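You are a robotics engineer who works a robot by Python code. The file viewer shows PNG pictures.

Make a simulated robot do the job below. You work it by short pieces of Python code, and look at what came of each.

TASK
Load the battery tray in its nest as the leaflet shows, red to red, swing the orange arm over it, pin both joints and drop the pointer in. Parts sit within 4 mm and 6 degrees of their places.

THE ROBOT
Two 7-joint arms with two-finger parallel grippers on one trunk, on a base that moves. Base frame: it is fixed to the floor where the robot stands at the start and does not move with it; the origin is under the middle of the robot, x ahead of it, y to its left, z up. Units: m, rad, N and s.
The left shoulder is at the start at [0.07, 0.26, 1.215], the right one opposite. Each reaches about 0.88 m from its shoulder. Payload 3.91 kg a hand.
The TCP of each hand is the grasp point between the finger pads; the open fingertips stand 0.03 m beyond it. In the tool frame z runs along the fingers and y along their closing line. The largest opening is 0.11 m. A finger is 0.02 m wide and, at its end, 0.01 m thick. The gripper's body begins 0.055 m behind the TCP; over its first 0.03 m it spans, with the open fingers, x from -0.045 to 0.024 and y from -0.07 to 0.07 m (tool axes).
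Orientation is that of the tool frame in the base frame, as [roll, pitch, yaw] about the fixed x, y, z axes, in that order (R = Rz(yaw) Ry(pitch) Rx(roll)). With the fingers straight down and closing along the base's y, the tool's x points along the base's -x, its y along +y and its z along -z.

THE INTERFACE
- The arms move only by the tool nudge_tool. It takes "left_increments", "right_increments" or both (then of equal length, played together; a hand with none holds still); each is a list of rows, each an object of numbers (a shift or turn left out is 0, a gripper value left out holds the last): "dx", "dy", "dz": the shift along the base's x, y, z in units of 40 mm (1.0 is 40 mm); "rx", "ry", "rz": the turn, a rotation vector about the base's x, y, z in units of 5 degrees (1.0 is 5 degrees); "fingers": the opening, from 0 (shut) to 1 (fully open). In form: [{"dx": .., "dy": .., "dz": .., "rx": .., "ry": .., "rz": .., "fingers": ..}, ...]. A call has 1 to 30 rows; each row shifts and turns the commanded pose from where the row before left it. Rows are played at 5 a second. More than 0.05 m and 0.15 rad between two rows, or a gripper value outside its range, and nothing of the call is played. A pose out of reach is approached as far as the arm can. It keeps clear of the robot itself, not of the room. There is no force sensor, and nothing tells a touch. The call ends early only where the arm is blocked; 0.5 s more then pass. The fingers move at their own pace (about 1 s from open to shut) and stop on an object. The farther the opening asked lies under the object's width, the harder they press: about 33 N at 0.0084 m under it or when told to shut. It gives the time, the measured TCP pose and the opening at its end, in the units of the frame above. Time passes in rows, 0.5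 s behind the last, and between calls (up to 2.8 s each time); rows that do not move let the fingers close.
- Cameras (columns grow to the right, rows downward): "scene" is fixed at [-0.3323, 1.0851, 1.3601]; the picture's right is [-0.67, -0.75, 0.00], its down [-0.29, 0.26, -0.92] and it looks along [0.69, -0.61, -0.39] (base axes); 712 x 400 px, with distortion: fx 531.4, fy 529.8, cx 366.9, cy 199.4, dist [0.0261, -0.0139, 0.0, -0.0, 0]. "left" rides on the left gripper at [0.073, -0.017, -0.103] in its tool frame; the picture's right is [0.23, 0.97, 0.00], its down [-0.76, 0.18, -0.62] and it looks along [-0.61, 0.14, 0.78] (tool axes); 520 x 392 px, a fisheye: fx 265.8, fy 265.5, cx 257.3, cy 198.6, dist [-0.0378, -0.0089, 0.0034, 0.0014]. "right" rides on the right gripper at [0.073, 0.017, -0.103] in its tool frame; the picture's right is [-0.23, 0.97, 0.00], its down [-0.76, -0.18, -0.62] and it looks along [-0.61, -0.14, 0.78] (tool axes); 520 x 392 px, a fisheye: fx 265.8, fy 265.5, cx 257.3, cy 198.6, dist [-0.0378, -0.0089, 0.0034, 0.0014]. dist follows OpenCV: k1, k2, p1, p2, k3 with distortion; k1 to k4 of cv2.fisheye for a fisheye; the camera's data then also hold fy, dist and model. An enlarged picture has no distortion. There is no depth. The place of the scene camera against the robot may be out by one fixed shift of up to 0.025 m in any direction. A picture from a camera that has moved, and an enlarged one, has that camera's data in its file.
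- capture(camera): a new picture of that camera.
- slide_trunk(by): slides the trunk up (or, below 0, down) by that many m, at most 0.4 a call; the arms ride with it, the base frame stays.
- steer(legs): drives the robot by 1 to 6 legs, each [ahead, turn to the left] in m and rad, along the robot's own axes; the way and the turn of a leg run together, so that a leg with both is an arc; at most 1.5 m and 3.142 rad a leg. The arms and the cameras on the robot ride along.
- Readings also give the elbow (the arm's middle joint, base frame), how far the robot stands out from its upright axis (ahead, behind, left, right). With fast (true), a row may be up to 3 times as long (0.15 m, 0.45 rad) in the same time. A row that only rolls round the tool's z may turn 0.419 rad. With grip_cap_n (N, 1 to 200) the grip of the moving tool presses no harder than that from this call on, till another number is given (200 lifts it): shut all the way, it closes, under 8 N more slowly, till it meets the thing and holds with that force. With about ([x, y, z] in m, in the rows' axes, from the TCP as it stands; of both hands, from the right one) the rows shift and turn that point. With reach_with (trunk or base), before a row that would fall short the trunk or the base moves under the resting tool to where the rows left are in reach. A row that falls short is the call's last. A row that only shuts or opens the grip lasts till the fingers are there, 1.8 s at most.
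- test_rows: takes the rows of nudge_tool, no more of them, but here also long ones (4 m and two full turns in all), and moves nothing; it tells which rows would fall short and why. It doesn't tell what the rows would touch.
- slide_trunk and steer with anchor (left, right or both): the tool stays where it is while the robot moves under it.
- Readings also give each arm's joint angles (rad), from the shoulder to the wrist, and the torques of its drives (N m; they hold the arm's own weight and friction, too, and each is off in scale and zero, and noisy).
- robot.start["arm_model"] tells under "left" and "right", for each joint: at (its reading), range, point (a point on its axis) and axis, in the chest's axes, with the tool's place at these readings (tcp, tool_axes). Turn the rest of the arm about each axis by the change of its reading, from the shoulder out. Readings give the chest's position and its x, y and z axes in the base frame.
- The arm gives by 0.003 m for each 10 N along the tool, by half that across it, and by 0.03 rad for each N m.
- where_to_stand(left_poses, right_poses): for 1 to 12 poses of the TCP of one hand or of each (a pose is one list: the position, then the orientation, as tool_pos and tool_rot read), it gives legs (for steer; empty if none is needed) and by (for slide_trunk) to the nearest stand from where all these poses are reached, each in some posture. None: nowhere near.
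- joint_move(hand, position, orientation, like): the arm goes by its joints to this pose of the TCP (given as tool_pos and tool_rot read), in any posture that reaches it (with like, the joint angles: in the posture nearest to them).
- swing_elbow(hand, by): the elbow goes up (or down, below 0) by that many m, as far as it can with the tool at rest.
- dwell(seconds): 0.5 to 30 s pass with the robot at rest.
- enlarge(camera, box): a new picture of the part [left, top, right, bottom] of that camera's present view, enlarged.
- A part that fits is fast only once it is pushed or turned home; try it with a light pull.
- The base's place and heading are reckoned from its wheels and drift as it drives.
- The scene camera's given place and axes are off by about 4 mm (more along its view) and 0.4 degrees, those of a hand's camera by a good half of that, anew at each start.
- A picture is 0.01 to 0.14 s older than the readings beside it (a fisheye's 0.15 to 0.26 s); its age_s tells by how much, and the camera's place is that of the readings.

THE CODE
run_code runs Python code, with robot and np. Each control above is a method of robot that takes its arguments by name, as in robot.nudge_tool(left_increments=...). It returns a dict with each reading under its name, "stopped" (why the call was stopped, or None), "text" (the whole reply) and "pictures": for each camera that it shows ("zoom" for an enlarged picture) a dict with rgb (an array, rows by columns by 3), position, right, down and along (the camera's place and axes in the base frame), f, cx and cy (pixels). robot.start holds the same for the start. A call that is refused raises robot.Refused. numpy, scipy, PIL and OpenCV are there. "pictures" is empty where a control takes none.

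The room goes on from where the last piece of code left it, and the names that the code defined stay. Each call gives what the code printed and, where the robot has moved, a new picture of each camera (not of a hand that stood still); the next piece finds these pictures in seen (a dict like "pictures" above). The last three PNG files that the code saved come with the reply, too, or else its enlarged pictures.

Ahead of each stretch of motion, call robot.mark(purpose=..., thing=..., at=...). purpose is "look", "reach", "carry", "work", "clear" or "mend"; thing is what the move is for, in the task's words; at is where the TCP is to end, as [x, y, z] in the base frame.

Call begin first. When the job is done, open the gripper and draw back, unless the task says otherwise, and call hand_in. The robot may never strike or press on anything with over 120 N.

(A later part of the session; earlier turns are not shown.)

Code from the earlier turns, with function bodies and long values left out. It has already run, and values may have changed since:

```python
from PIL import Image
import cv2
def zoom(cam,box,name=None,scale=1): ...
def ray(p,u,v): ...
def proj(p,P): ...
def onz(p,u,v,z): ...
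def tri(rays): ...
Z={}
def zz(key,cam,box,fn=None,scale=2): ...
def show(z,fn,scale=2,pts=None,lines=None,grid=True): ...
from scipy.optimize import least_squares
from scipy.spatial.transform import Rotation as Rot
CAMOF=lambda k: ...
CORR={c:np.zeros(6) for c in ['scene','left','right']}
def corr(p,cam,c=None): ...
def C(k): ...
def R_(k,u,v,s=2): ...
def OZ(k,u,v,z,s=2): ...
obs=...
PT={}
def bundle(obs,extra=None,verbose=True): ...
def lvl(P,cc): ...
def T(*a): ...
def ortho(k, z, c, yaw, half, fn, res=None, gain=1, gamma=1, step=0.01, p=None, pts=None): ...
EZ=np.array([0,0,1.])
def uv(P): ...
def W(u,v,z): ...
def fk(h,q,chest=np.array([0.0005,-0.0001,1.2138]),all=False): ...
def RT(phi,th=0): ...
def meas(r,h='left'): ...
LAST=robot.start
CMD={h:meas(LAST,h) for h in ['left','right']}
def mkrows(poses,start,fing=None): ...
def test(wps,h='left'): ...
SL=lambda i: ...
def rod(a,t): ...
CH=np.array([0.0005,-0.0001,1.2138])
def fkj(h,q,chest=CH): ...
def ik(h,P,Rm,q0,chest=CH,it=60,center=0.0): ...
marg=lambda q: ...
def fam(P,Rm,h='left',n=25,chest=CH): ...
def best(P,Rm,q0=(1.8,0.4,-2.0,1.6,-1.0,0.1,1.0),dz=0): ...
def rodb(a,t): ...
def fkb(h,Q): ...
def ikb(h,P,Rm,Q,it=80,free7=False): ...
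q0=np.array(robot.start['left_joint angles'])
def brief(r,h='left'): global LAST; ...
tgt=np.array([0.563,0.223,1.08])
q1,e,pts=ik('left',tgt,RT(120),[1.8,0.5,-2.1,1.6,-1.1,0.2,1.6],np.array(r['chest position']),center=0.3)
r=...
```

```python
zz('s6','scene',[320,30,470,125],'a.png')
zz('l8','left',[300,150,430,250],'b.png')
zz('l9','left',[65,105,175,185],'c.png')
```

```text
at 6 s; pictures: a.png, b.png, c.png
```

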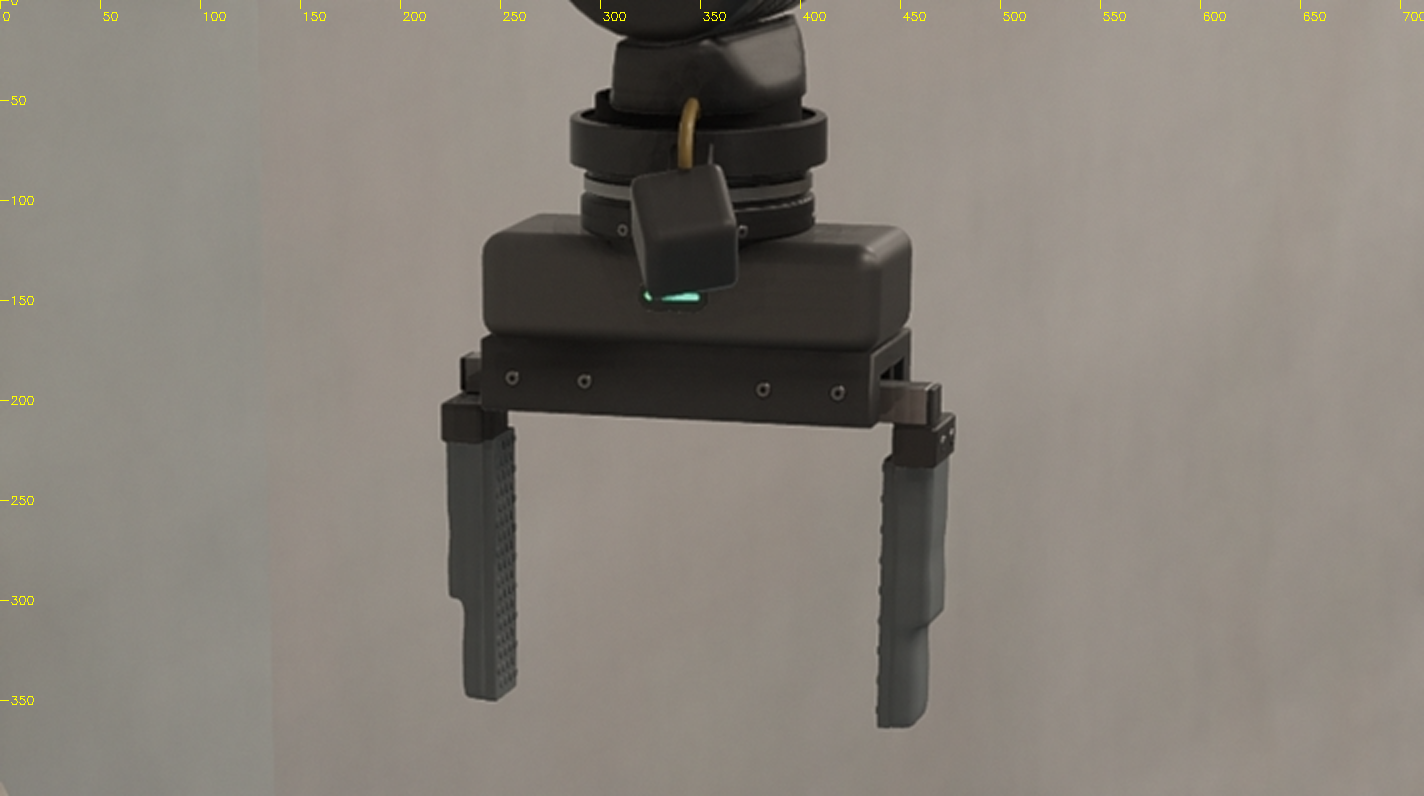

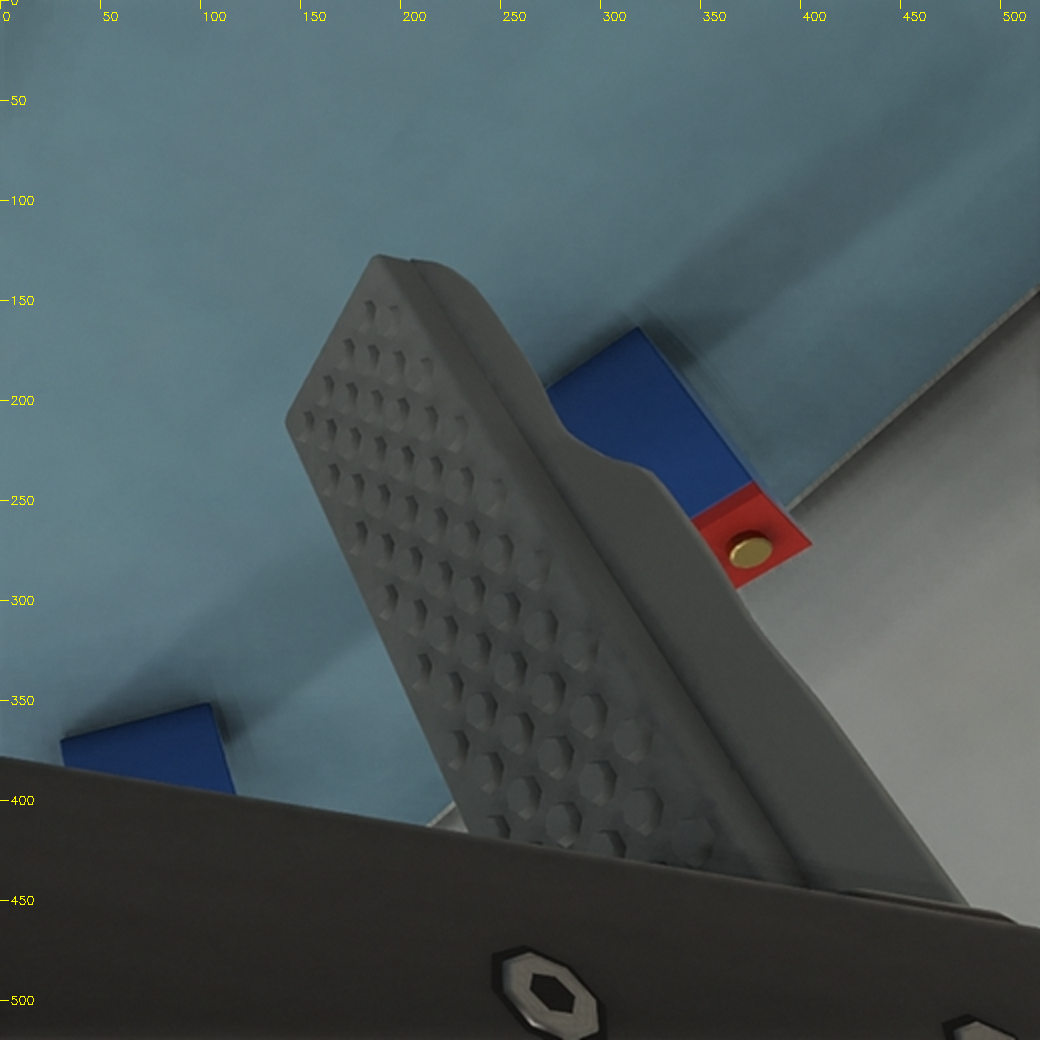

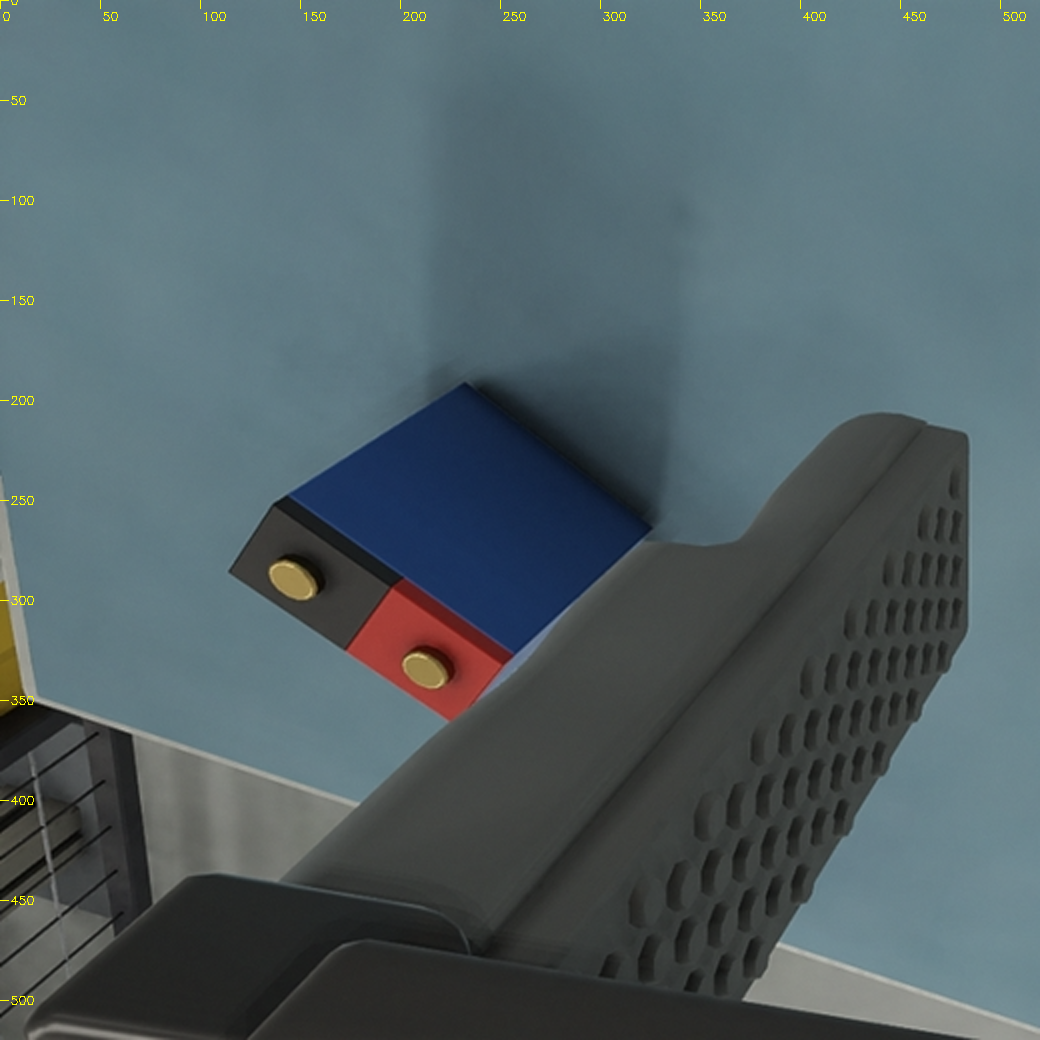

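```python
SHOT={}   # per-shot small pose corrections
def shotkey(k): return (CAMOF(k),)+tuple(np.round(np.r_[Z[k]['position'],Z[k]['along']],4))
def C(k): return corr(Z[k],CAMOF(k),CORR[CAMOF(k)]+SHOT.get(shotkey(k),0))
def bundle(obs,extra=None,verbose=True):
    names=list(obs);cams=['scene','left','right']
    P0=[tri([R_(*a) for a in obs[n]])[0] for n in names]
    keys=sorted({a[0] for n in names for a in obs[n]})
    shots=sorted({shotkey(k) for k in keys if k[0]!='s'});ns=len(shots)
    x0=np.concatenate([CORR[c] for c in cams]+[SHOT.get(s,np.zeros(6)) for s in shots]+P0)
    sig={'scene':[.015]*3+[.007]*3,'left':[.002]*3+[.004]*3,'right':[.002]*3+[.004]*3}
    ssig=np.array([.0005]*3+[.001]*3)
    # camera-frame rays
    cr=[]
    for j,n in enumerate(names):
        for a in obs[n]:
            k,u,v=a[:3];s=a[3] if len(a)>3 else 2
            p=dict(Z[k]);p['right'],p['down'],p['along']=np.eye(3)
            cr.append((j,keys.index(k),ray(p,(u+.5)/s-.5,(v+.5)/s-.5)[1]))
    J=np.array([c[0] for c in cr]);K=np.array([c[1] for c in cr]);Dc=np.array([c[2] for c in cr])
    base=[corr(Z[k],CAMOF(k),np.zeros(6)) for k in keys];RB=np.array([np.stack([b['right'],b['down'],b['along']],1) for b in base]);PB=np.array([b['position'] for b in base])
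    ci=np.array([cams.index(CAMOF(k)) for k in keys]);si=np.array([shots.index(shotkey(k)) if k[0]!='s' else ns for k in keys])
    def res(x,det=False):
        cm=x[:18].reshape(3,6);sh=np.vstack([x[18:18+6*ns].reshape(-1,6),np.zeros(6)]);P=x[18+6*ns:].reshape(-1,3)
        c=cm[ci]+sh[si];Rk=RB@Rot.from_rotvec(c[:,3:]).as_matrix();Pk=PB+np.einsum('nij,nj->ni',RB,c[:,:3])
        d=np.einsum('nij,nj->ni',Rk[K],Dc);w=P[J]-Pk[K];e=w-d*(w*d).sum(1,keepdims=True);L=np.linalg.norm(w,axis=1)
        if det:return np.linalg.norm(e,axis=1)*1000
        r=[(e/np.hypot(0.00015,0.0006*L)[:,None]).ravel()]+[cm[i]/sig[c_] for i,c_ in enumerate(cams)]+[(sh/ssig).ravel()]
        if extra:r.append(np.array(extra(dict(zip(names,P)),dict(zip(cams,cm)))))
        return np.concatenate(r)
    s=least_squares(res,x0,loss='soft_l1',f_scale=2,x_scale=0.001)
    for i,c in enumerate(cams):CORR[c]=s.x[6*i:6*i+6]
    for i,c in enumerate(shots):SHOT[c]=s.x[18+6*i:24+6*i]
    E=res(s.x,True)
    for j,(n,p) in enumerate(zip(names,s.x[18+6*ns:].reshape(-1,3))):
        PT[n]=p
        if verbose is True or (verbose and n in verbose):print(n,p,np.round(E[J==j],2))
    print(CORR);print('shots',[np.round(SHOT[c]*1000,1) for c in shots][-4:])
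obs['m1']=[('l6',688,382),('s2',806,777)];obs['m2']+=[('l6',381,523)];obs['m3']+=[('l6',567,767)];obs['m4']+=[('l6',312,866)]
obs['Cb']=[('s2',552,121),('r4',307,684)];obs['Cr']=[('s2',655,110),('r4',231,672)]
obs['Db']=[('s2',200,250),('r4',721,553)];obs['Dr']=[('s2',113,273),('r4',808,535),('l8',750,551)]
obs['Bb']+=[('l9',292,580)];obs['Br']+=[('l9',424,669)];obs['sFR']+=[('l7',169,305)]
obs['Cbot1']=[('s2',531,408),('r4',303,527),('l8',209,703)];obs['Cbot2']=[('s2',707,391),('r4',179,509),('l8',61,741)]
obs['Bbot1']=[('r2',237,386),('s1',1131,286),('l9',466,382)]
def lvl(P,cc):
    r=[]
    for g in (['sNR','sFR'],['Ab','Ar','Bb','Br','Cb','Cr','Db','Dr'],['LNR','LNL','LFL','LFR'],['H2','H3'],['ts1','ts2','ts3'],['te1','te2','te3'],['st1','st2'],['m4','m2','m3','m1'],['Cbot1','Cbot2','Bbot1']):
        z=np.array([P[n][2] for n in g]);r+=list((z-z.mean())/0.0002)
    return r
bundle(obs,lvl)
p,Rm=meas(LAST)
def intool(k,u,v,axis,val,pose=None,s=2):
    p,Rm=pose or meas(LAST);o,d=ray(corr(Z[k],CAMOF(k)),(u+.5)/s-.5,(v+.5)/s-.5);o=Rm.T@(o-p);d=Rm.T@d;return o+d*(val-o[axis])/d[axis]
for a in [('l8',375,254),('l8',285,421),('l9',968,434),('l9',968,632)]: print(intool(*a,2,0.03))
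TC=np.mean([PT[m] for m in ['m1','m2','m3','m4']],0);d=PT['m1']-PT['m3']+PT['m2']-PT['m4'];TY=np.arctan2(d[1],d[0])-np.pi/2;print(TC,np.degrees(TY),np.linalg.norm(d)/4)
ortho('l6',TC[2],TC,TY,(0.04,0.09),'a.png',gain=2,gamma=0.7)
```

```text
sNR [0.2979 0.353  0.8737] [0.42 0.16 0.79 0.25 0.32]
sFR [0.5171 0.4286 0.8737] [0.65 0.8  0.74]
Ab [0.3997 0.3007 0.9272] [0.52 0.48 0.71]
Ar [0.3871 0.3209 0.9272] [0.04 0.05 0.54]
Bb [0.4366 0.024  0.9271] [0.22 0.25 0.42 0.2 ]
Br [0.4603 0.0221 0.9272] [0.09 0.31 0.63 0.13]
LNR [0.2822 0.406  0.8732] [0.33 0.61 0.65]
LNL [0.2501 0.5001 0.8732] [0.05 0.14 0.47]
LFL [0.2632 0.5045 0.8733] [0.05 0.83 1.23]
LFR [0.2955 0.4107 0.8733] [0.08 0.23 0.97]
H3 [0.2342 0.7603 1.039 ] [0.55 0.17]
H2 [0.2229 0.668  1.039 ] [0.39 0.09]
H1 [0.3112 0.6749 1.006 ] [0.03 0.13]
ts1 [0.3611 0.7151 1.0488] [0.33 0.06]
ts2 [0.3612 0.6901 1.0487] [0.42 0.11]
ts3 [0.34   0.7034 1.0486] [0.58 0.1 ]
te1 [0.2268 0.6316 1.0693] [0.1  0.01]
te2 [0.2243 0.6124 1.0693] [0.18 0.03]
te3 [0.2082 0.624  1.0693] [0.16 0.03]
st1 [0.1122 0.8185 0.9544] [0.12 0.09]
st2 [0.1019 0.8477 0.9543] [0.11 0.09]
st3 [0.1201 0.8089 0.8671] [0.07 0.05]
m4 [0.5764 0.1605 0.8922] [0.31 0.69 0.6  0.39]
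m2 [0.5396 0.2243 0.8921] [0.24 0.6  0.12]
m3 [0.6021 0.2173 0.8921] [0.36 0.34 0.14]
m1 [0.565  0.2816 0.8921] [0.03 0.64]
Cb [0.8341 0.1134 0.9272] [0.11 0.02]
Cr [0.824  0.0916 0.9272] [0.56 0.11]
Db [0.8086 0.2324 0.9272] [0.58 0.18]
Dr [0.8074 0.2568 0.9272] [1.22 0.2  0.15]
Cbot1 [0.8284 0.1258 0.8642] [0.32 0.08 0.02]
Cbot2 [0.8115 0.088  0.8642] [0.05 0.43 0.14]
Bbot1 [0.4293 0.0349 0.8642] [0.12 0.44 0.14]
{'scene': array([-0.0085,  0.0038,  0.0069,  0.0049, -0.0072,  0.0047]), 'left': array([-0.0029,  0.0017,  0.0023, -0.0095, -0.0008, -0.0067]), 'right': array([ 0.0003,  0.0036,  0.0013, -0.0033, -0.0021,  0.0005])}
shots [array([ 0.3,  0.3, -0.1,  0.2,  0.4,  3. ]), array([ -0.4,  -0.2,   0.2,  -0.6,  -0.5, -13.9]), array([ 0.3,  0.5,  0. , -1.2,  0.9,  0.3]), array([-0.3, -0.3,  0.1,  0.9, -1.1, -0.2])]
[0.0065 0.0565 0.03  ]
[-0.0129  0.0567  0.03  ]
[ 0.0063 -0.0553  0.03  ]
[-0.0131 -0.0552  0.03  ]
[0.5708 0.2209 0.8921] 30.002754839295168 0.03698748197633881
at 6 s; pictures: a.png
```

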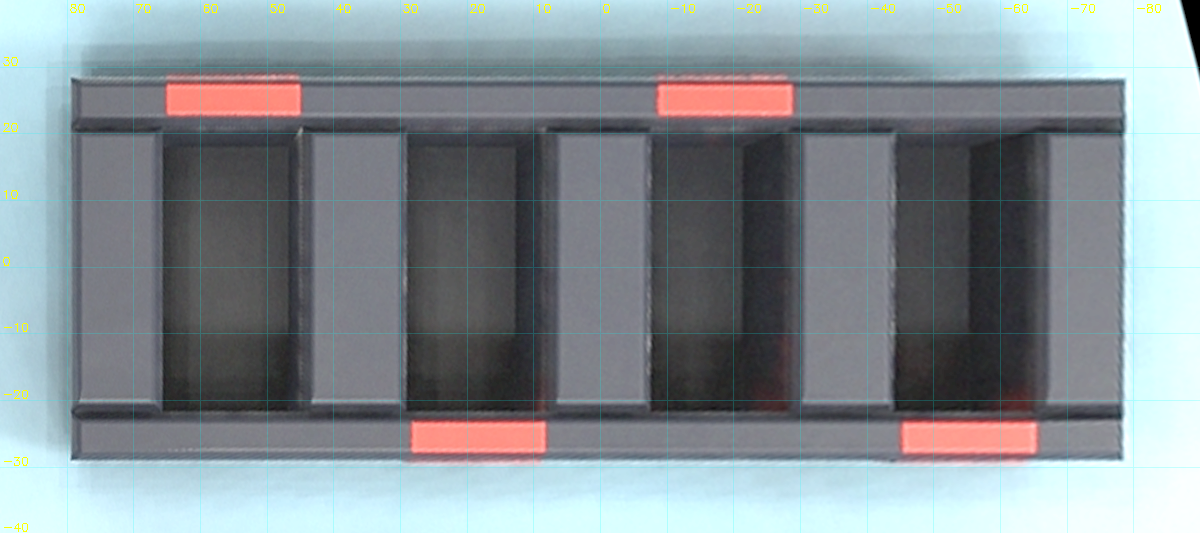

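```python
def OZ0(k,u,v,z,s=2):
    o,d=ray(Z[k],(u+.5)/s-.5,(v+.5)/s-.5); return o+d*(z-o[2])/d[2]
zs_={'s':0.8728,'A':0.9263,'B':0.9263,'C':0.9263,'D':0.9263,'m':0.8907}
for n in ['sFR','m1','m2','m3','m4','Bb','Br','Bbot1','Cb','Cr','Db','Dr','Cbot1','Cbot2']:
    z=0.864 if 'bot' in n else zs_[n[0]]
    print(n,[(a[0],np.round(OZ0(*a,z)[:2],4)) for a in obs[n]])
for k in ['l2','l6','r1','r4']: print(k,{a:Z[k][a] for a in ['position','right','down','along','age_s']})
p,Rm=meas(LAST);print(Rm.T@(Z['l6']['position']-p),Rm.T@Z['l6']['right'],Rm.T@Z['l6']['along'])
p,Rm=meas(robot.start);print(Rm.T@(Z['l2']['position']-p),Rm.T@Z['l2']['right'],Rm.T@Z['l2']['along'])
for r in (robot.start,LAST):
    P,Rt=fk('left',r['left_joint angles'],np.array(r['chest position']));print(P,meas(r)[0],Rot.from_matrix(Rt@meas(r)[1].T).as_rotvec())
```

```text
sFR [('r1', array([0.5094, 0.4282])), ('l1', array([0.5083, 0.4297])), ('l7', array([0.5216, 0.4411]))]
m1 [('l6', array([0.5671, 0.2901])), ('s2', array([0.5503, 0.2715]))]
m2 [('l5', array([0.5311, 0.2265])), ('s2', array([0.5251, 0.2135])), ('l6', array([0.5404, 0.2328]))]
m3 [('l5', array([0.5931, 0.2197])), ('s2', array([0.5872, 0.2065])), ('l6', array([0.6032, 0.2247]))]
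m4 [('l5', array([0.5676, 0.1629])), ('s2', array([0.5625, 0.1492])), ('r2', array([0.5694, 0.1622])), ('l6', array([0.5763, 0.1681]))]
Bb [('r2', array([0.4298, 0.0251])), ('l1', array([0.4281, 0.0259])), ('s1', array([0.4236, 0.0099])), ('l9', array([0.4351, 0.0365]))]
Br [('r2', array([0.4537, 0.0233])), ('l1', array([0.4518, 0.024 ])), ('s1', array([0.447 , 0.0089])), ('l9', array([0.4584, 0.0341]))]
Bbot1 [('r2', array([0.4222, 0.0361])), ('s1', array([0.4141, 0.0218])), ('l9', array([0.4283, 0.0482]))]
Cb [('s2', array([0.8153, 0.1051])), ('r4', array([0.8285, 0.1169]))]
Cr [('s2', array([0.8067, 0.0822])), ('r4', array([0.8183, 0.0951]))]
Db [('s2', array([0.7908, 0.2231])), ('r4', array([0.8033, 0.236 ]))]
Dr [('s2', array([0.79  , 0.2465])), ('r4', array([0.802, 0.26 ])), ('l8', array([0.8116, 0.2609]))]
Cbot1 [('s2', array([0.8083, 0.118 ])), ('r4', array([0.8223, 0.1295])), ('l8', array([0.8275, 0.1308]))]
Cbot2 [('s2', array([0.7911, 0.0805])), ('r4', array([0.8058, 0.092 ])), ('l8', array([0.8093, 0.0936]))]
l2 {'position': array([0.2748, 0.5114, 1.289 ]), 'right': array([-0.2273,  0.9738, -0.0015]), 'down': array([0.7615, 0.1787, 0.6231]), 'along': array([ 0.6071,  0.1405, -0.7821]), 'age_s': 0.211}
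l6 {'position': array([0.5121, 0.2765, 1.1838]), 'right': array([0.7315, 0.6818, 0.0032]), 'down': array([ 0.5328, -0.5745,  0.6215]), 'along': array([ 0.4256, -0.4529, -0.7835]), 'age_s': 0.213}
r1 {'position': array([0.2437, 0.0286, 1.3618]), 'right': array([ 0.2279,  0.9737, -0.0013]), 'down': array([ 0.7625, -0.1776,  0.6221]), 'along': array([ 0.6055, -0.1428, -0.7829]), 'age_s': 0.184}
r4 {'position': array([0.2444, 0.0272, 1.5015]), 'right': array([0.2289, 0.9734, 0.0008]), 'down': array([ 0.7616, -0.1797,  0.6227]), 'along': array([ 0.6063, -0.1419, -0.7825]), 'age_s': 0.185}
[ 0.0715 -0.0162 -0.1032] [ 0.2251  0.9743 -0.0026] [-0.6057  0.1421  0.783 ]
[ 0.0739 -0.0181 -0.1032] [ 0.2279  0.9737 -0.0003] [-0.6062  0.1421  0.7825]
[0.3481 0.5284 1.1855] [0.3488 0.5293 1.1858] [ 0.0012 -0.0006  0.0011]
[0.5626 0.2218 1.0795] [0.5618 0.2228 1.0805] [ 0.0001  0.0029 -0.0006]
at 6 s; pictures: none, as the robot has not moved
```

```python
TOOLCAM={'left':dict(position=np.array([0.073,-0.017,-0.103]),right=np.array([0.2265,0.974,0]),along=np.array([-0.606,0.1415,0.7828]))}
for h in TOOLCAM:
    c=TOOLCAM[h];c['down']=np.cross(c['along'],c['right'])
def tz(k):
    p=dict(Z[k]);p.update(TOOLCAM['left']);return p
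for a in [('l8',375,254),('l8',285,421),('l9',968,434),('l9',968,632)]:
    o,d=ray(tz(a[0]),(a[1]+.5)/2-.5,(a[2]+.5)/2-.5);print(o+d*(0.03-o[2])/d[2])
Z['r5']=seen['right'] if 'right' in seen else None
zz('r5','right',[365,10,470,115],'a.png')
zz('r6','right',[255,80,385,165],'b.png')
import os;print(sorted(os.listdir('.')))
r=robot.capture(camera='left');print(r['text']);print({k:v for k,v in r['pictures']['left'].items() if k!='rgb'})
```

```text
[0.0126 0.0577 0.03  ]
[-0.0067  0.0577  0.03  ]
[ 0.0127 -0.054   0.03  ]
[-0.0066 -0.0539  0.03  ]
['.link', '.mark', '.new', '.shown', 'a.png', 'b.png', 'c.png', 'now.json', 'pics', 'printed.txt']
taken
{'position': array([0.5121, 0.2765, 1.1838]), 'right': array([0.7315, 0.6818, 0.0032]), 'down': array([ 0.5328, -0.5745,  0.6215]), 'along': array([ 0.4256, -0.4529, -0.7835]), 'f': 265.8, 'cx': 257.3, 'cy': 198.6, 'fy': 265.5, 'dist': array([-0.0378, -0.0089,  0.0034,  0.0014]), 'model': 'fisheye', 'age_s': 0.213}
at 6 s; pictures: a.png, b.png
```

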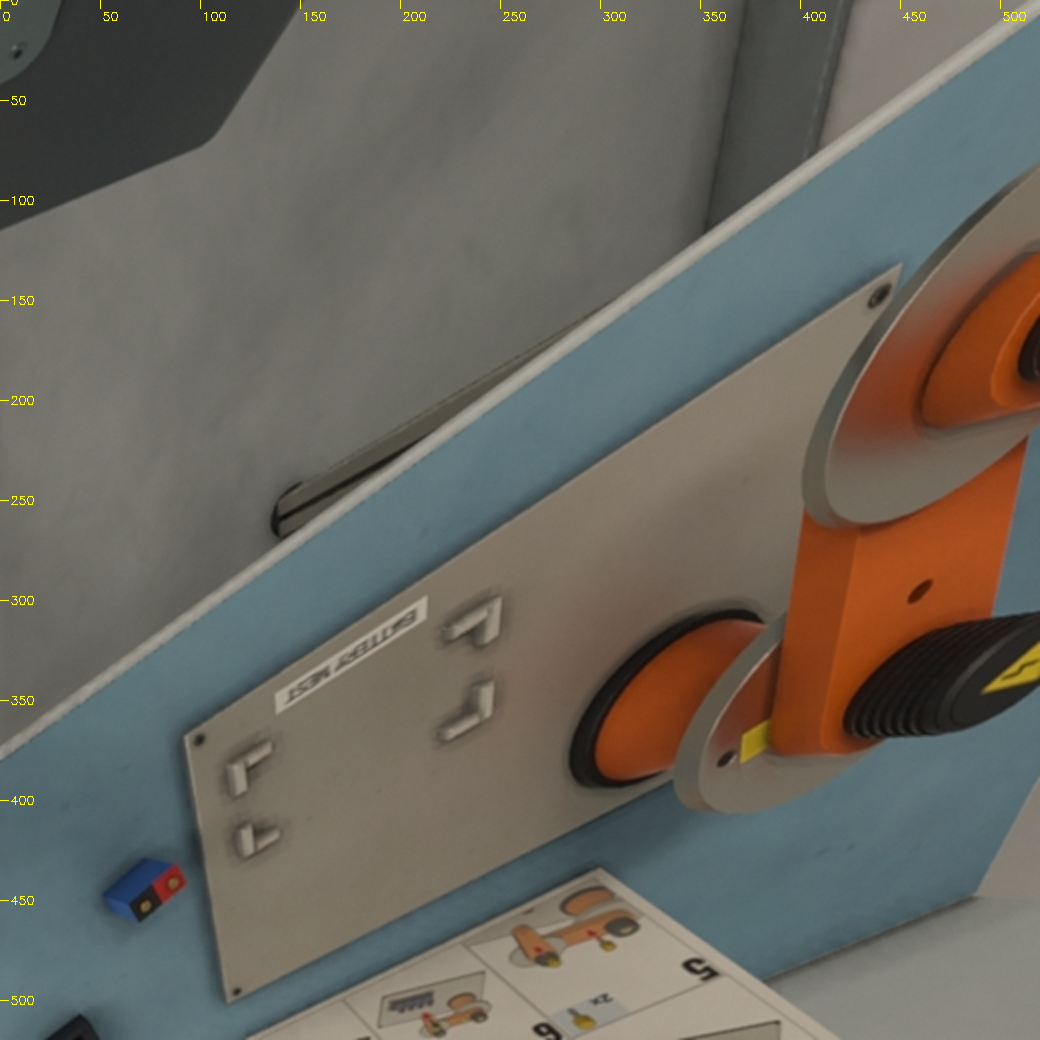

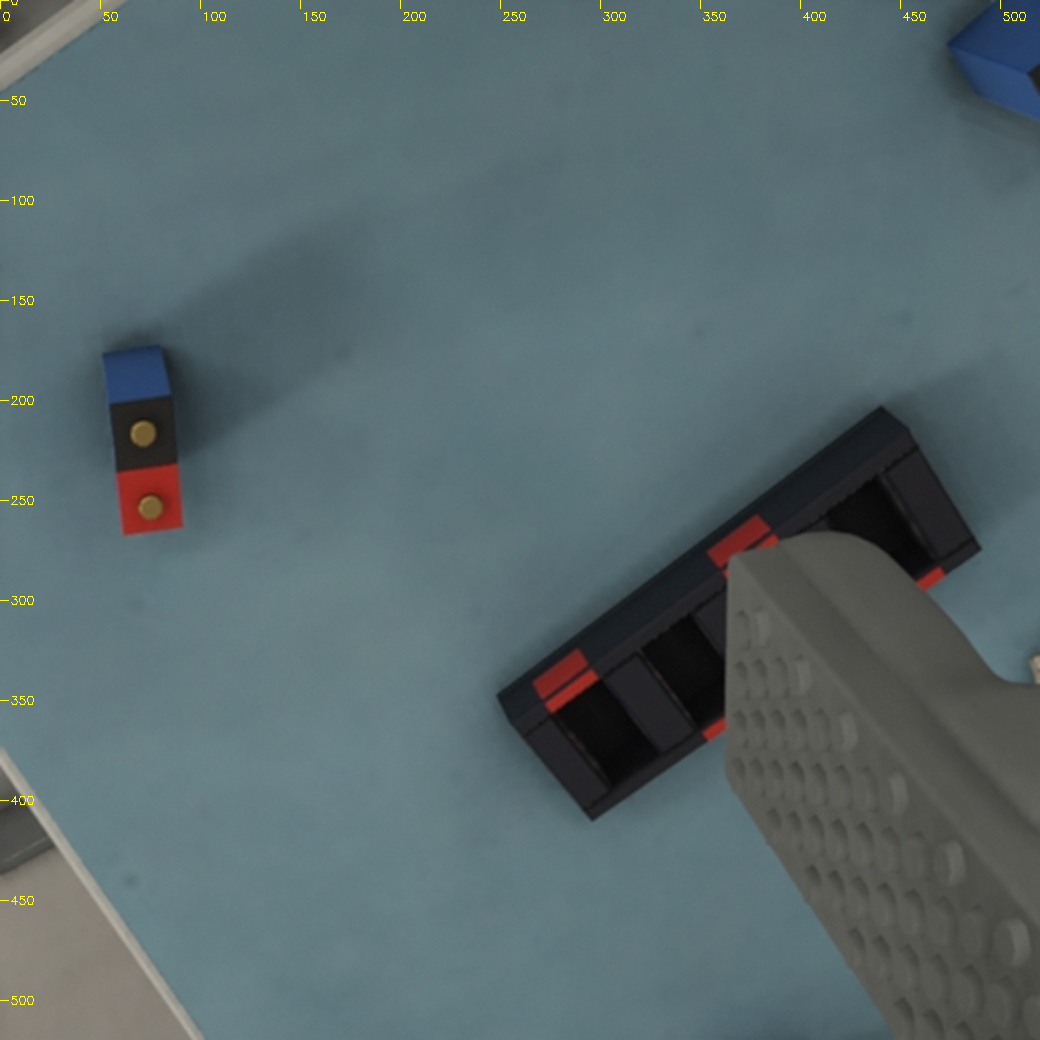

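```python
print(sorted(os.listdir('pics')))
new={'sNR':('r5',198,739),'sFR':('r5',236,991),'Ab':('r5',146,906),'Ar':('r5',173,883),'Bb':('r6',143,433),'Br':('r6',150,507),'m4':('r6',572,691),'LNL':('r5',427,596),'LNR':('r5',275,692),'H1':('r5',920,591)}
for n,a in new.items():
    z={'s':0.8728,'A':0.9263,'B':0.9263,'m':0.8907,'L':0.8724,'H':1.0054}[n[0]]
    print(n,np.round(OZ0(*a,z)[:2],4),[(b[0],np.round(OZ0(*b,z)[:2],4)) for b in obs[n]])
im=Image.open('pics/002_zoom.png');print(im.info)
```

```text
['000_left.json', '000_left.png', '000_right.json', '000_right.png', '000_scene.json', '000_scene.png', '001_left.json', '001_left.png', '001_right.json', '001_right.png', '001_scene.json', '001_scene.png', '002_zoom.json', '002_zoom.png', '003_zoom.json', '003_zoom.png', '004_zoom.json', '004_zoom.png', '005_zoom.json', '005_zoom.png', '006_zoom.json', '006_zoom.png', '007_zoom.json', '007_zoom.png', '008_zoom.json', '008_zoom.png', '009_zoom.json', '009_zoom.png', '010_zoom.json', '010_zoom.png', '011_zoom.json', '011_zoom.png', '012_zoom.json', '012_zoom.png', '013_zoom.json', '013_zoom.png', '014_zoom.json', '014_zoom.png', '015_zoom.json', '015_zoom.png', '016_zoom.json', '016_zoom.png', '017_zoom.json', '017_zoom.png', '018_zoom.json', '018_zoom.png', '019_zoom.json', '019_zoom.png', '020_zoom.json', '020_zoom.png', '021_zoom.json', '021_zoom.png', '022_zoom.json', '022_zoom.png', '023_zoom.json', '023_zoom.png', '024_zoom.json', '024_zoom.png', '025_zoom.json', '025_zoom.png', '026_zoom.json', '026_zoom.png', '027_zoom.json', '027_zoom.png', '039_left.json', '039_left.png', '039_right.json', '039_right.png', '039_scene.json', '039_scene.png', '042_left.json', '042_left.png', '042_right.json', '042_right.png', '042_scene.json', '042_scene.png', '043_zoom.json', '043_zoom.png',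 '044_zoom.json', '044_zoom.png', '045_zoom.json', '045_zoom.png', '046_zoom.json', '046_zoom.png', '047_zoom.json', '047_zoom.png', '048_zoom.json', '048_zoom.png', '049_zoom.json', '049_zoom.png', '050_zoom.json', '050_zoom.png', '051_left.json', '051_left.png']
sNR [0.293  0.3539] [('r1', array([0.2908, 0.3536])), ('l1', array([0.29  , 0.3548])), ('s1', array([0.2866, 0.3398])), ('r3', array([0.291 , 0.3538])), ('l2', array([0.2903, 0.3546]))]
sFR [0.5122 0.4293] [('r1', array([0.5094, 0.4282])), ('l1', array([0.5083, 0.4297])), ('l7', array([0.5216, 0.4411]))]
Ab [0.3958 0.303 ] [('r1', array([0.3936, 0.3015])), ('l1', array([0.3917, 0.3024])), ('s1', array([0.3876, 0.2892]))]
Ar [0.383 0.323] [('r1', array([0.3804, 0.3215])), ('l1', array([0.3796, 0.3226])), ('s1', array([0.3743, 0.3098]))]
Bb [0.4318 0.0251] [('r2', array([0.4298, 0.0251])), ('l1', array([0.4281, 0.0259])), ('s1', array([0.4236, 0.0099])), ('l9', array([0.4351, 0.0365]))]
Br [0.4557 0.0229] [('r2', array([0.4537, 0.0233])), ('l1', array([0.4518, 0.024 ])), ('s1', array([0.447 , 0.0089])), ('l9', array([0.4584, 0.0341]))]
m4 [0.5723 0.1625] [('l5', array([0.5676, 0.1629])), ('s2', array([0.5625, 0.1492])), ('r2', array([0.5694, 0.1622])), ('l6', array([0.5763, 0.1681]))]
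LNL [0.2464 0.5028] [('l2', array([0.2425, 0.5023])), ('r3', array([0.2435, 0.5011])), ('s3', array([0.2373, 0.4891]))]
LNR [0.2769 0.408 ] [('l2', array([0.2745, 0.4081])), ('r3', array([0.2751, 0.4062])), ('s3', array([0.2705, 0.3932]))]
H1 [0.309  0.6789] [('l3', array([0.3055, 0.6774])), ('s3', array([0.3009, 0.6653]))]
{}
at 6 s; pictures: none, as the robot has not moved
```

```python
import json
def load(name):
    j=json.load(open('pics/%s.json'%name));p={k:(np.array(v) if isinstance(v,list) else v) for k,v in j.items()};p['rgb']=np.array(Image.open('pics/%s.png'%name).convert('RGB'));return p
Z['s7']=load('002_zoom');print({k:v for k,v in Z['s7'].items() if k!='rgb'})
CORR1={'scene':np.array([-0.0096,0.0034,-0.0031,0.0016,-0.0037,0.0028])}
def fingerlines(pose,w=0.11):
    p,Rm=pose;L=[]
    for s in (1,-1):
        y=s*w/2;L.append([p+Rm@np.array(a) for a in [(0.01,y,-0.03),(0.01,y,0.03),(-0.01,y,0.03),(-0.01,y,-0.03)]])
    return L
def crop(p,box,s):
    q=dict(p);x0,y0,x1,y1=box;q['rgb']=p['rgb'][y0:y1,x0:x1];q['cx']=p['cx']-x0;q['cy']=p['cy']-y0;return q
show(crop(corr(Z['s7'],'scene',CORR1['scene']),(470,0,650,100),0),'a.png',7,lines=fingerlines(meas(robot.start)))
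show(crop(corr(Z['s6'],'scene',CORR1['scene']),(190,200,500,390),0),'b.png',4,lines=fingerlines(meas(LAST)))
```

```text
{'position': array([-0.3323,  1.0851,  1.3601]), 'right': array([-0.6663, -0.7457,  0.    ]), 'down': array([-0.2922,  0.2611, -0.92  ]), 'along': array([ 0.6861, -0.613 , -0.3918]), 'f': 1029.0, 'cx': 590.9, 'cy': 250.9, 'age_s': 0.078}
at 6 s; pictures: a.png, b.png
```

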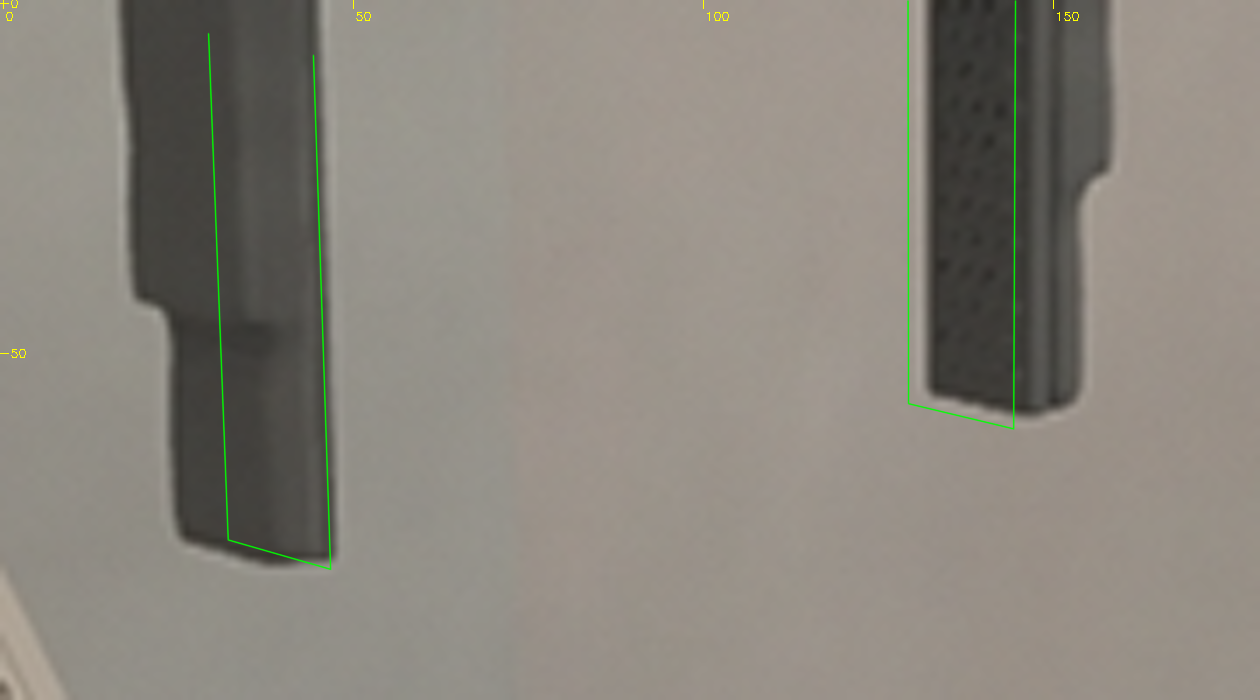

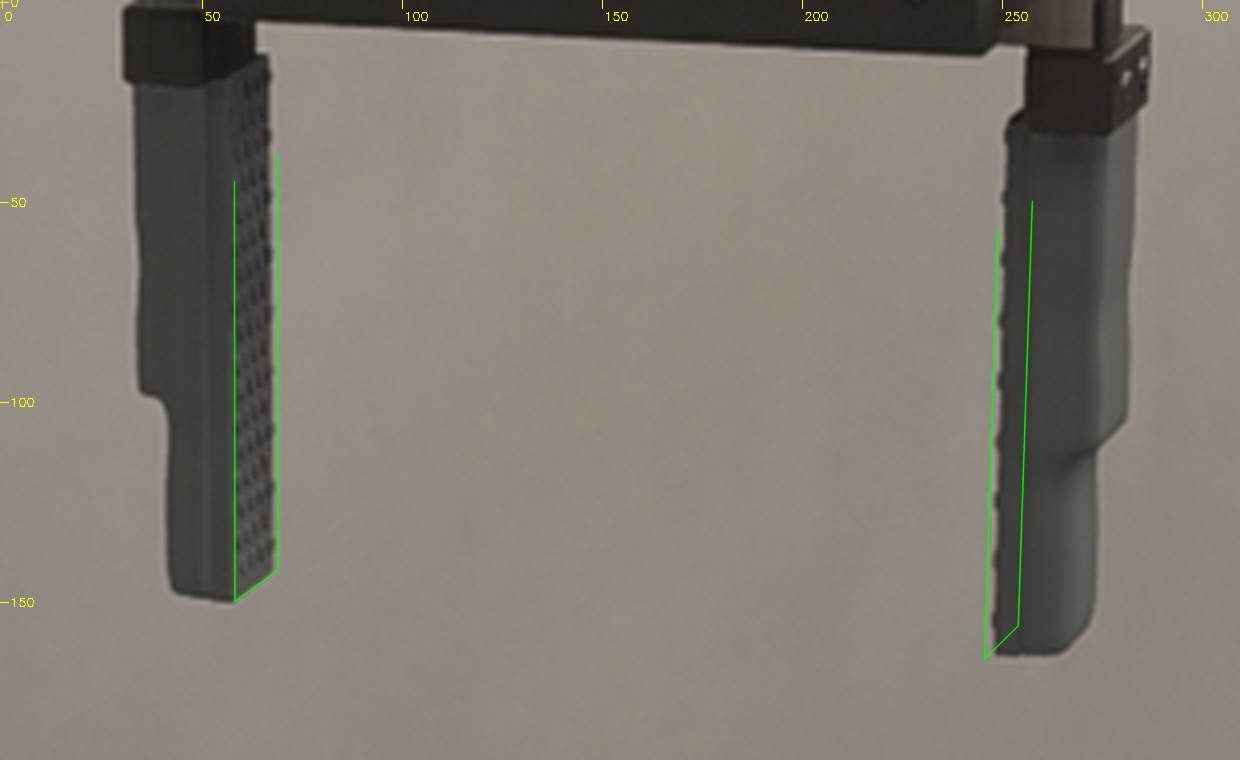

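```python
for n,a in new.items(): obs[n].append(a)
obs['DH1']=[('l3',196,738),('r5',726,759)]
obs['sNL']=[('r5',880,295),('s3',761,732)]
obs['Yq1']=[('l3',230,686),('r5',741,733)];obs['Yq2']=[('l3',234,774),('r5',741,763)]
def lvl(P,cc):
    r=[]
    for g in (['sNR','sFR','sNL'],['Ab','Ar','Bb','Br','Cb','Cr','Db','Dr'],['LNR','LNL','LFL','LFR'],['H2','H3'],['ts1','ts2','ts3'],['te1','te2','te3'],['st1','st2'],['m4','m2','m3','m1'],['Cbot1','Cbot2','Bbot1'],['DH1','Yq1','Yq2']):
        z=np.array([P[n][2] for n in g]);r+=list((z-z.mean())/0.0002)
    return r
# tool points: (picture, u, v, key of a hand picture of the same shot, point in the tool frame)
TP_own=[('l8',375,254,(0.0097,0.0558,0.03)),('l8',285,421,(-0.0097,0.0558,0.03)),('l9',968,434,(0.0097,-0.0558,0.03)),('l9',968,632,(-0.0097,-0.0558,0.03))]
def camray(k,u,v,s=2):
    p=dict(Z[k]);p['right'],p['down'],p['along']=np.eye(3);return ray(p,(u+.5)/s-.5,(v+.5)/s-.5)[1]
RTC=np.stack([TOOLCAM['left'][a] for a in ('right','down','along')],1);U_,_,V_=np.linalg.svd(RTC);RTC=U_@V_;PTC=TOOLCAM['left']['position']
def toolpose_of(k,c):   # tool pose implied by a left picture, with its per-shot correction c only
    q=corr(Z[k],'left',c);Rm=np.stack([q['right'],q['down'],q['along']],1)@RTC.T;return q['position']-Rm@PTC,Rm
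TP_scene=[('s7',(335+.5)/7-.5+470,(558+.5)/7-.5,1,'l2',(0.0097,0.0558,0.03)),('s7',(928+.5)/7-.5+470,(394+.5)/7-.5,1,'l2',(-0.0097,-0.0558,0.03)),
 ('s6',(273+.5)/4-.5+190,(572+.5)/4-.5+200,1,'l6',(-0.0097,0.0558,0.03)),('s6',(995+.5)/4-.5+190,(657+.5)/4-.5+200,1,'l6',(0.0097,-0.0558,0.03))]
def bundle(obs,extra=None,verbose=True,ssig=np.array([.0015]*3+[.008]*3)):
    names=list(obs);cams=['scene','left','right']
    P0=[PT[n] if n in PT else tri([R_(*a) for a in obs[n]])[0] for n in names]
    keys=sorted({a[0] for n in names for a in obs[n]})
    shots=sorted({shotkey(k) for k in keys if k[0]!='s'});ns=len(shots)
    x0=np.concatenate([CORR[c] for c in cams]+[SHOT.get(s,np.zeros(6)) for s in shots]+P0)
    sig={'scene':[.015]*3+[.005]*3,'left':[.002]*3+[.004]*3,'right':[.002]*3+[.004]*3}
    cr=[(j,keys.index(a[0]),camray(*a)) for j,n in enumerate(names) for a in obs[n]]
    J=np.array([c[0] for c in cr]);K=np.array([c[1] for c in cr]);Dc=np.array([c[2] for c in cr])
    base=[corr(Z[k],CAMOF(k),np.zeros(6)) for k in keys];RB=np.array([np.stack([b['right'],b['down'],b['along']],1) for b in base]);PB=np.array([b['position'] for b in base])
    ci=np.array([cams.index(CAMOF(k)) for k in keys]);si=np.array([shots.index(shotkey(k)) if k[0]!='s' else ns for k in keys])
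    own=[(camray(*a[:3]),np.array(a[3])) for a in TP_own];sc=[(camray(*a[:4]),a[4],np.array(a[5])) for a in TP_scene]
    ks=[i for i,k in enumerate(keys) if k[0]=='s'][0]
    def res(x,det=False):
        cm=x[:18].reshape(3,6);sh=np.vstack([x[18:18+6*ns].reshape(-1,6),np.zeros(6)]);P=x[18+6*ns:].reshape(-1,3)
        c=cm[ci]+sh[si];Rk=RB@Rot.from_rotvec(c[:,3:]).as_matrix();Pk=PB+np.einsum('nij,nj->ni',RB,c[:,:3])
        d=np.einsum('nij,nj->ni',Rk[K],Dc);w=P[J]-Pk[K];e=w-d*(w*d).sum(1,keepdims=True);L=np.linalg.norm(w,axis=1)
        Ro=RTC@Rot.from_rotvec(cm[1,3:]).as_matrix();Po=PTC+RTC@cm[1,:3]
        eo=[np.cross(q-Po,Ro@dd) for dd,q in own];es=[]
        for dd,k,q in sc:
            p_,R2=toolpose_of(k,sh[shots.index(shotkey(k))]);es.append(np.cross(p_+R2@q-Pk[ks],Rk[ks]@dd))
        if det:
            print('own',np.round(np.linalg.norm(eo,axis=1)*1000,2),'scene',np.round(np.linalg.norm(es,axis=1)*1000,2));return np.linalg.norm(e,axis=1)*1000
        r=[(e/np.hypot(0.00015,0.0005*L)[:,None]).ravel(),np.ravel(eo)/0.0003,np.ravel(es)/0.0006]+[cm[i]/sig[c_] for i,c_ in enumerate(cams)]+[(sh/ssig).ravel()]
        if extra:r.append(np.array(extra(dict(zip(names,P)),dict(zip(cams,cm)))))
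        return np.concatenate(r)
    s=least_squares(res,x0,loss='soft_l1',f_scale=3,x_scale=0.001)
    for i,c in enumerate(cams):CORR[c]=s.x[6*i:6*i+6]
    for i,c in enumerate(shots):SHOT[c]=s.x[18+6*i:24+6*i]
    E=res(s.x,True)
    for j,(n,p) in enumerate(zip(names,s.x[18+6*ns:].reshape(-1,3))):
        PT[n]=p
        if verbose is True or (verbose and n in verbose):print(n,p,np.round(E[J==j],2))
    print({k:np.round(v*1000,1) for k,v in CORR.items()},'cost',s.cost)
    for c in shots:
        i=[shotkey(k) for k in keys].index(c);print('shot',keys[i],'world dp',np.round(RB[i]@SHOT[c][:3]*1000,1),'dr',np.round(RB[i]@SHOT[c][3:]*1000,1))
bundle(obs,lvl)
```

```text
own [0.4  0.35 0.1  0.05] scene [0.52 0.27 2.66 1.66]
sNR [0.2936 0.3523 0.8706] [0.32 0.17 0.96 0.28 0.34 0.77]
sFR [0.5141 0.4277 0.8705] [0.38 0.3  0.54 0.97]
Ab [0.3963 0.2997 0.9247] [0.33 0.39 0.67 0.31]
Ar [0.3837 0.32   0.9247] [0.31 0.15 0.64 0.12]
Bb [0.4322 0.0208 0.9248] [0.11 0.04 0.32 0.21 0.19]
Br [0.4562 0.0188 0.9248] [0.13 0.06 0.48 0.12 0.08]
LNR [0.2778 0.406  0.8702] [0.38 0.53 0.74 0.64]
LNL [0.2462 0.5012 0.8703] [0.11 0.15 0.26 0.65]
LFL [0.2593 0.5056 0.8704] [0.07 0.67 0.92]
LFR [0.2915 0.4108 0.8703] [0.08 0.2  0.73]
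H3 [0.2324 0.7645 1.0378] [0.35 0.12]
H2 [0.2206 0.6712 1.0378] [0.23 0.06]
H1 [0.3098 0.6776 1.004 ] [0.09 0.22 0.49]
ts1 [0.3606 0.7178 1.047 ] [0.27 0.06]
ts2 [0.3606 0.6926 1.047 ] [0.41 0.12]
ts3 [0.3392 0.7062 1.0468] [0.48 0.08]
te1 [0.2246 0.6344 1.0684] [0.22 0.05]
te2 [0.222  0.6149 1.0684] [0.38 0.08]
te3 [0.2057 0.6269 1.0684] [0.13 0.02]
st1 [0.1085 0.824  0.9532] [0.09 0.06]
st2 [0.0981 0.8536 0.9532] [0.09 0.08]
st3 [0.1159 0.8141 0.8651] [0.29 0.18]
m4 [0.5733 0.1586 0.8889] [0.11 0.15 0.27 0.06 0.11]
m2 [0.5363 0.2231 0.8889] [0.19 0.44 0.08]
m3 [0.5989 0.216  0.8889] [0.07 0.45 0.06]
m1 [0.5619 0.2807 0.8889] [0.01 0.37]
Cb [0.8294 0.1123 0.9248] [0.13 0.05]
Cr [0.8193 0.0905 0.9248] [0.42 0.04]
Db [0.8044 0.2317 0.9248] [0.31 0.09]
Dr [0.8025 0.256  0.9247] [0.7  0.58 0.23]
Cbot1 [0.8232 0.1249 0.8621] [0.35 0.12 0.04]
Cbot2 [0.8066 0.087  0.8621] [0.82 0.39 0.15]
Bbot1 [0.4246 0.0318 0.8621] [0.14 1.13 0.08]
DH1 [0.381  0.6576 0.9752] [0.18 0.71]
sNL [0.1709 0.715  0.8707] [0.27 0.24]
Yq1 [0.3687 0.6592 0.9752] [0.26 1.15]
Yq2 [0.3864 0.6691 0.9752] [0.1 0.5]
{'scene': array([-13.2,   4.1,  -4.2,   2.3,  -1.3,   3.9]), 'left': array([-2.2,  1.4,  1.9, -2.6, -2.4, -2.8]), 'right': array([-2.6,  1.5, -0.2,  0.1, -0.6,  0.6])} cost 69.14529157911748
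shot l1 world dp [0.7 0.7 1.6] dr [ 2.6  2.4 -2.2]
shot l6 world dp [-1.   0.8 -2.2] dr [-21.7  11.8  12.7]
shot r1 world dp [-0.4 -0.8  0.5] dr [ 0.  -2.1 -2.5]
shot r4 world dp [ 0.7 -0.7  0. ] dr [-0.4  2.4 -0.8]
at 6 s; pictures: none, as the robot has not moved
```

```python
r=robot.dwell(seconds=0.6);brief(r)
zz('l10','left',[195,10,345,160],'a.png')
print(np.abs(Z['l10']['rgb'].astype(int)-Z['l6']['rgb']).mean(),Z['l10']['position'],Z['l10']['along'])
def blobs(p,col,amin=15):
    im=p['rgb'].astype(float);Rr,Gg,Bb=im[...,0],im[...,1],im[...,2]
    if col=='red': m=(Rr>1.9*Gg)&(Rr>1.9*Bb)&(Rr>80)
    if col=='gold': m=(Rr>1.45*Bb)&(Gg>1.2*Bb)&(Rr<1.5*Gg)&(Rr>70)
    n,lab,st,cen=cv2.connectedComponentsWithStats(m.astype(np.uint8))
    return [(np.round((cen[i]+.5)*2-.5,1),st[i,4]) for i in range(1,n) if st[i,4]>=amin]
print(blobs(Z['l6'],'red'));print(blobs(Z['l10'],'red'))
```

```text
t 7.0 stop None p [0.5616 0.223  1.0803] phi 120.09 z-axis [-0.001   0.0006 -1.    ] w 0.11
  q [1.806, 0.433, -2.046, 1.602, -1.192, 0.202, 1.679] tq [23.47, 0.94, 5.75, -0.31, -0.3, -0.13, -0.09] el [0.4192, 0.3944, 1.4237] chest [0.0001, -0.0003, 1.3547] base [0.0017, 0.0027, 0.005]
18.10771079881657 [0.5118 0.2765 1.1835] [ 0.4265 -0.4524 -0.7832]
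[(array([686.9, 382. ]), np.int32(823)), (array([380.5, 522.2]), np.int32(674)), (array([567. , 764.9]), np.int32(501)), (array([312.3, 864.2]), np.int32(424))]
[(array([644.5, 380. ]), np.int32(770)), (array([345.4, 524.4]), np.int32(639)), (array([536.8, 762.1]), np.int32(477)), (array([286.3, 866.8]), np.int32(409))]
at 7 s; pictures: scene, a.png
```

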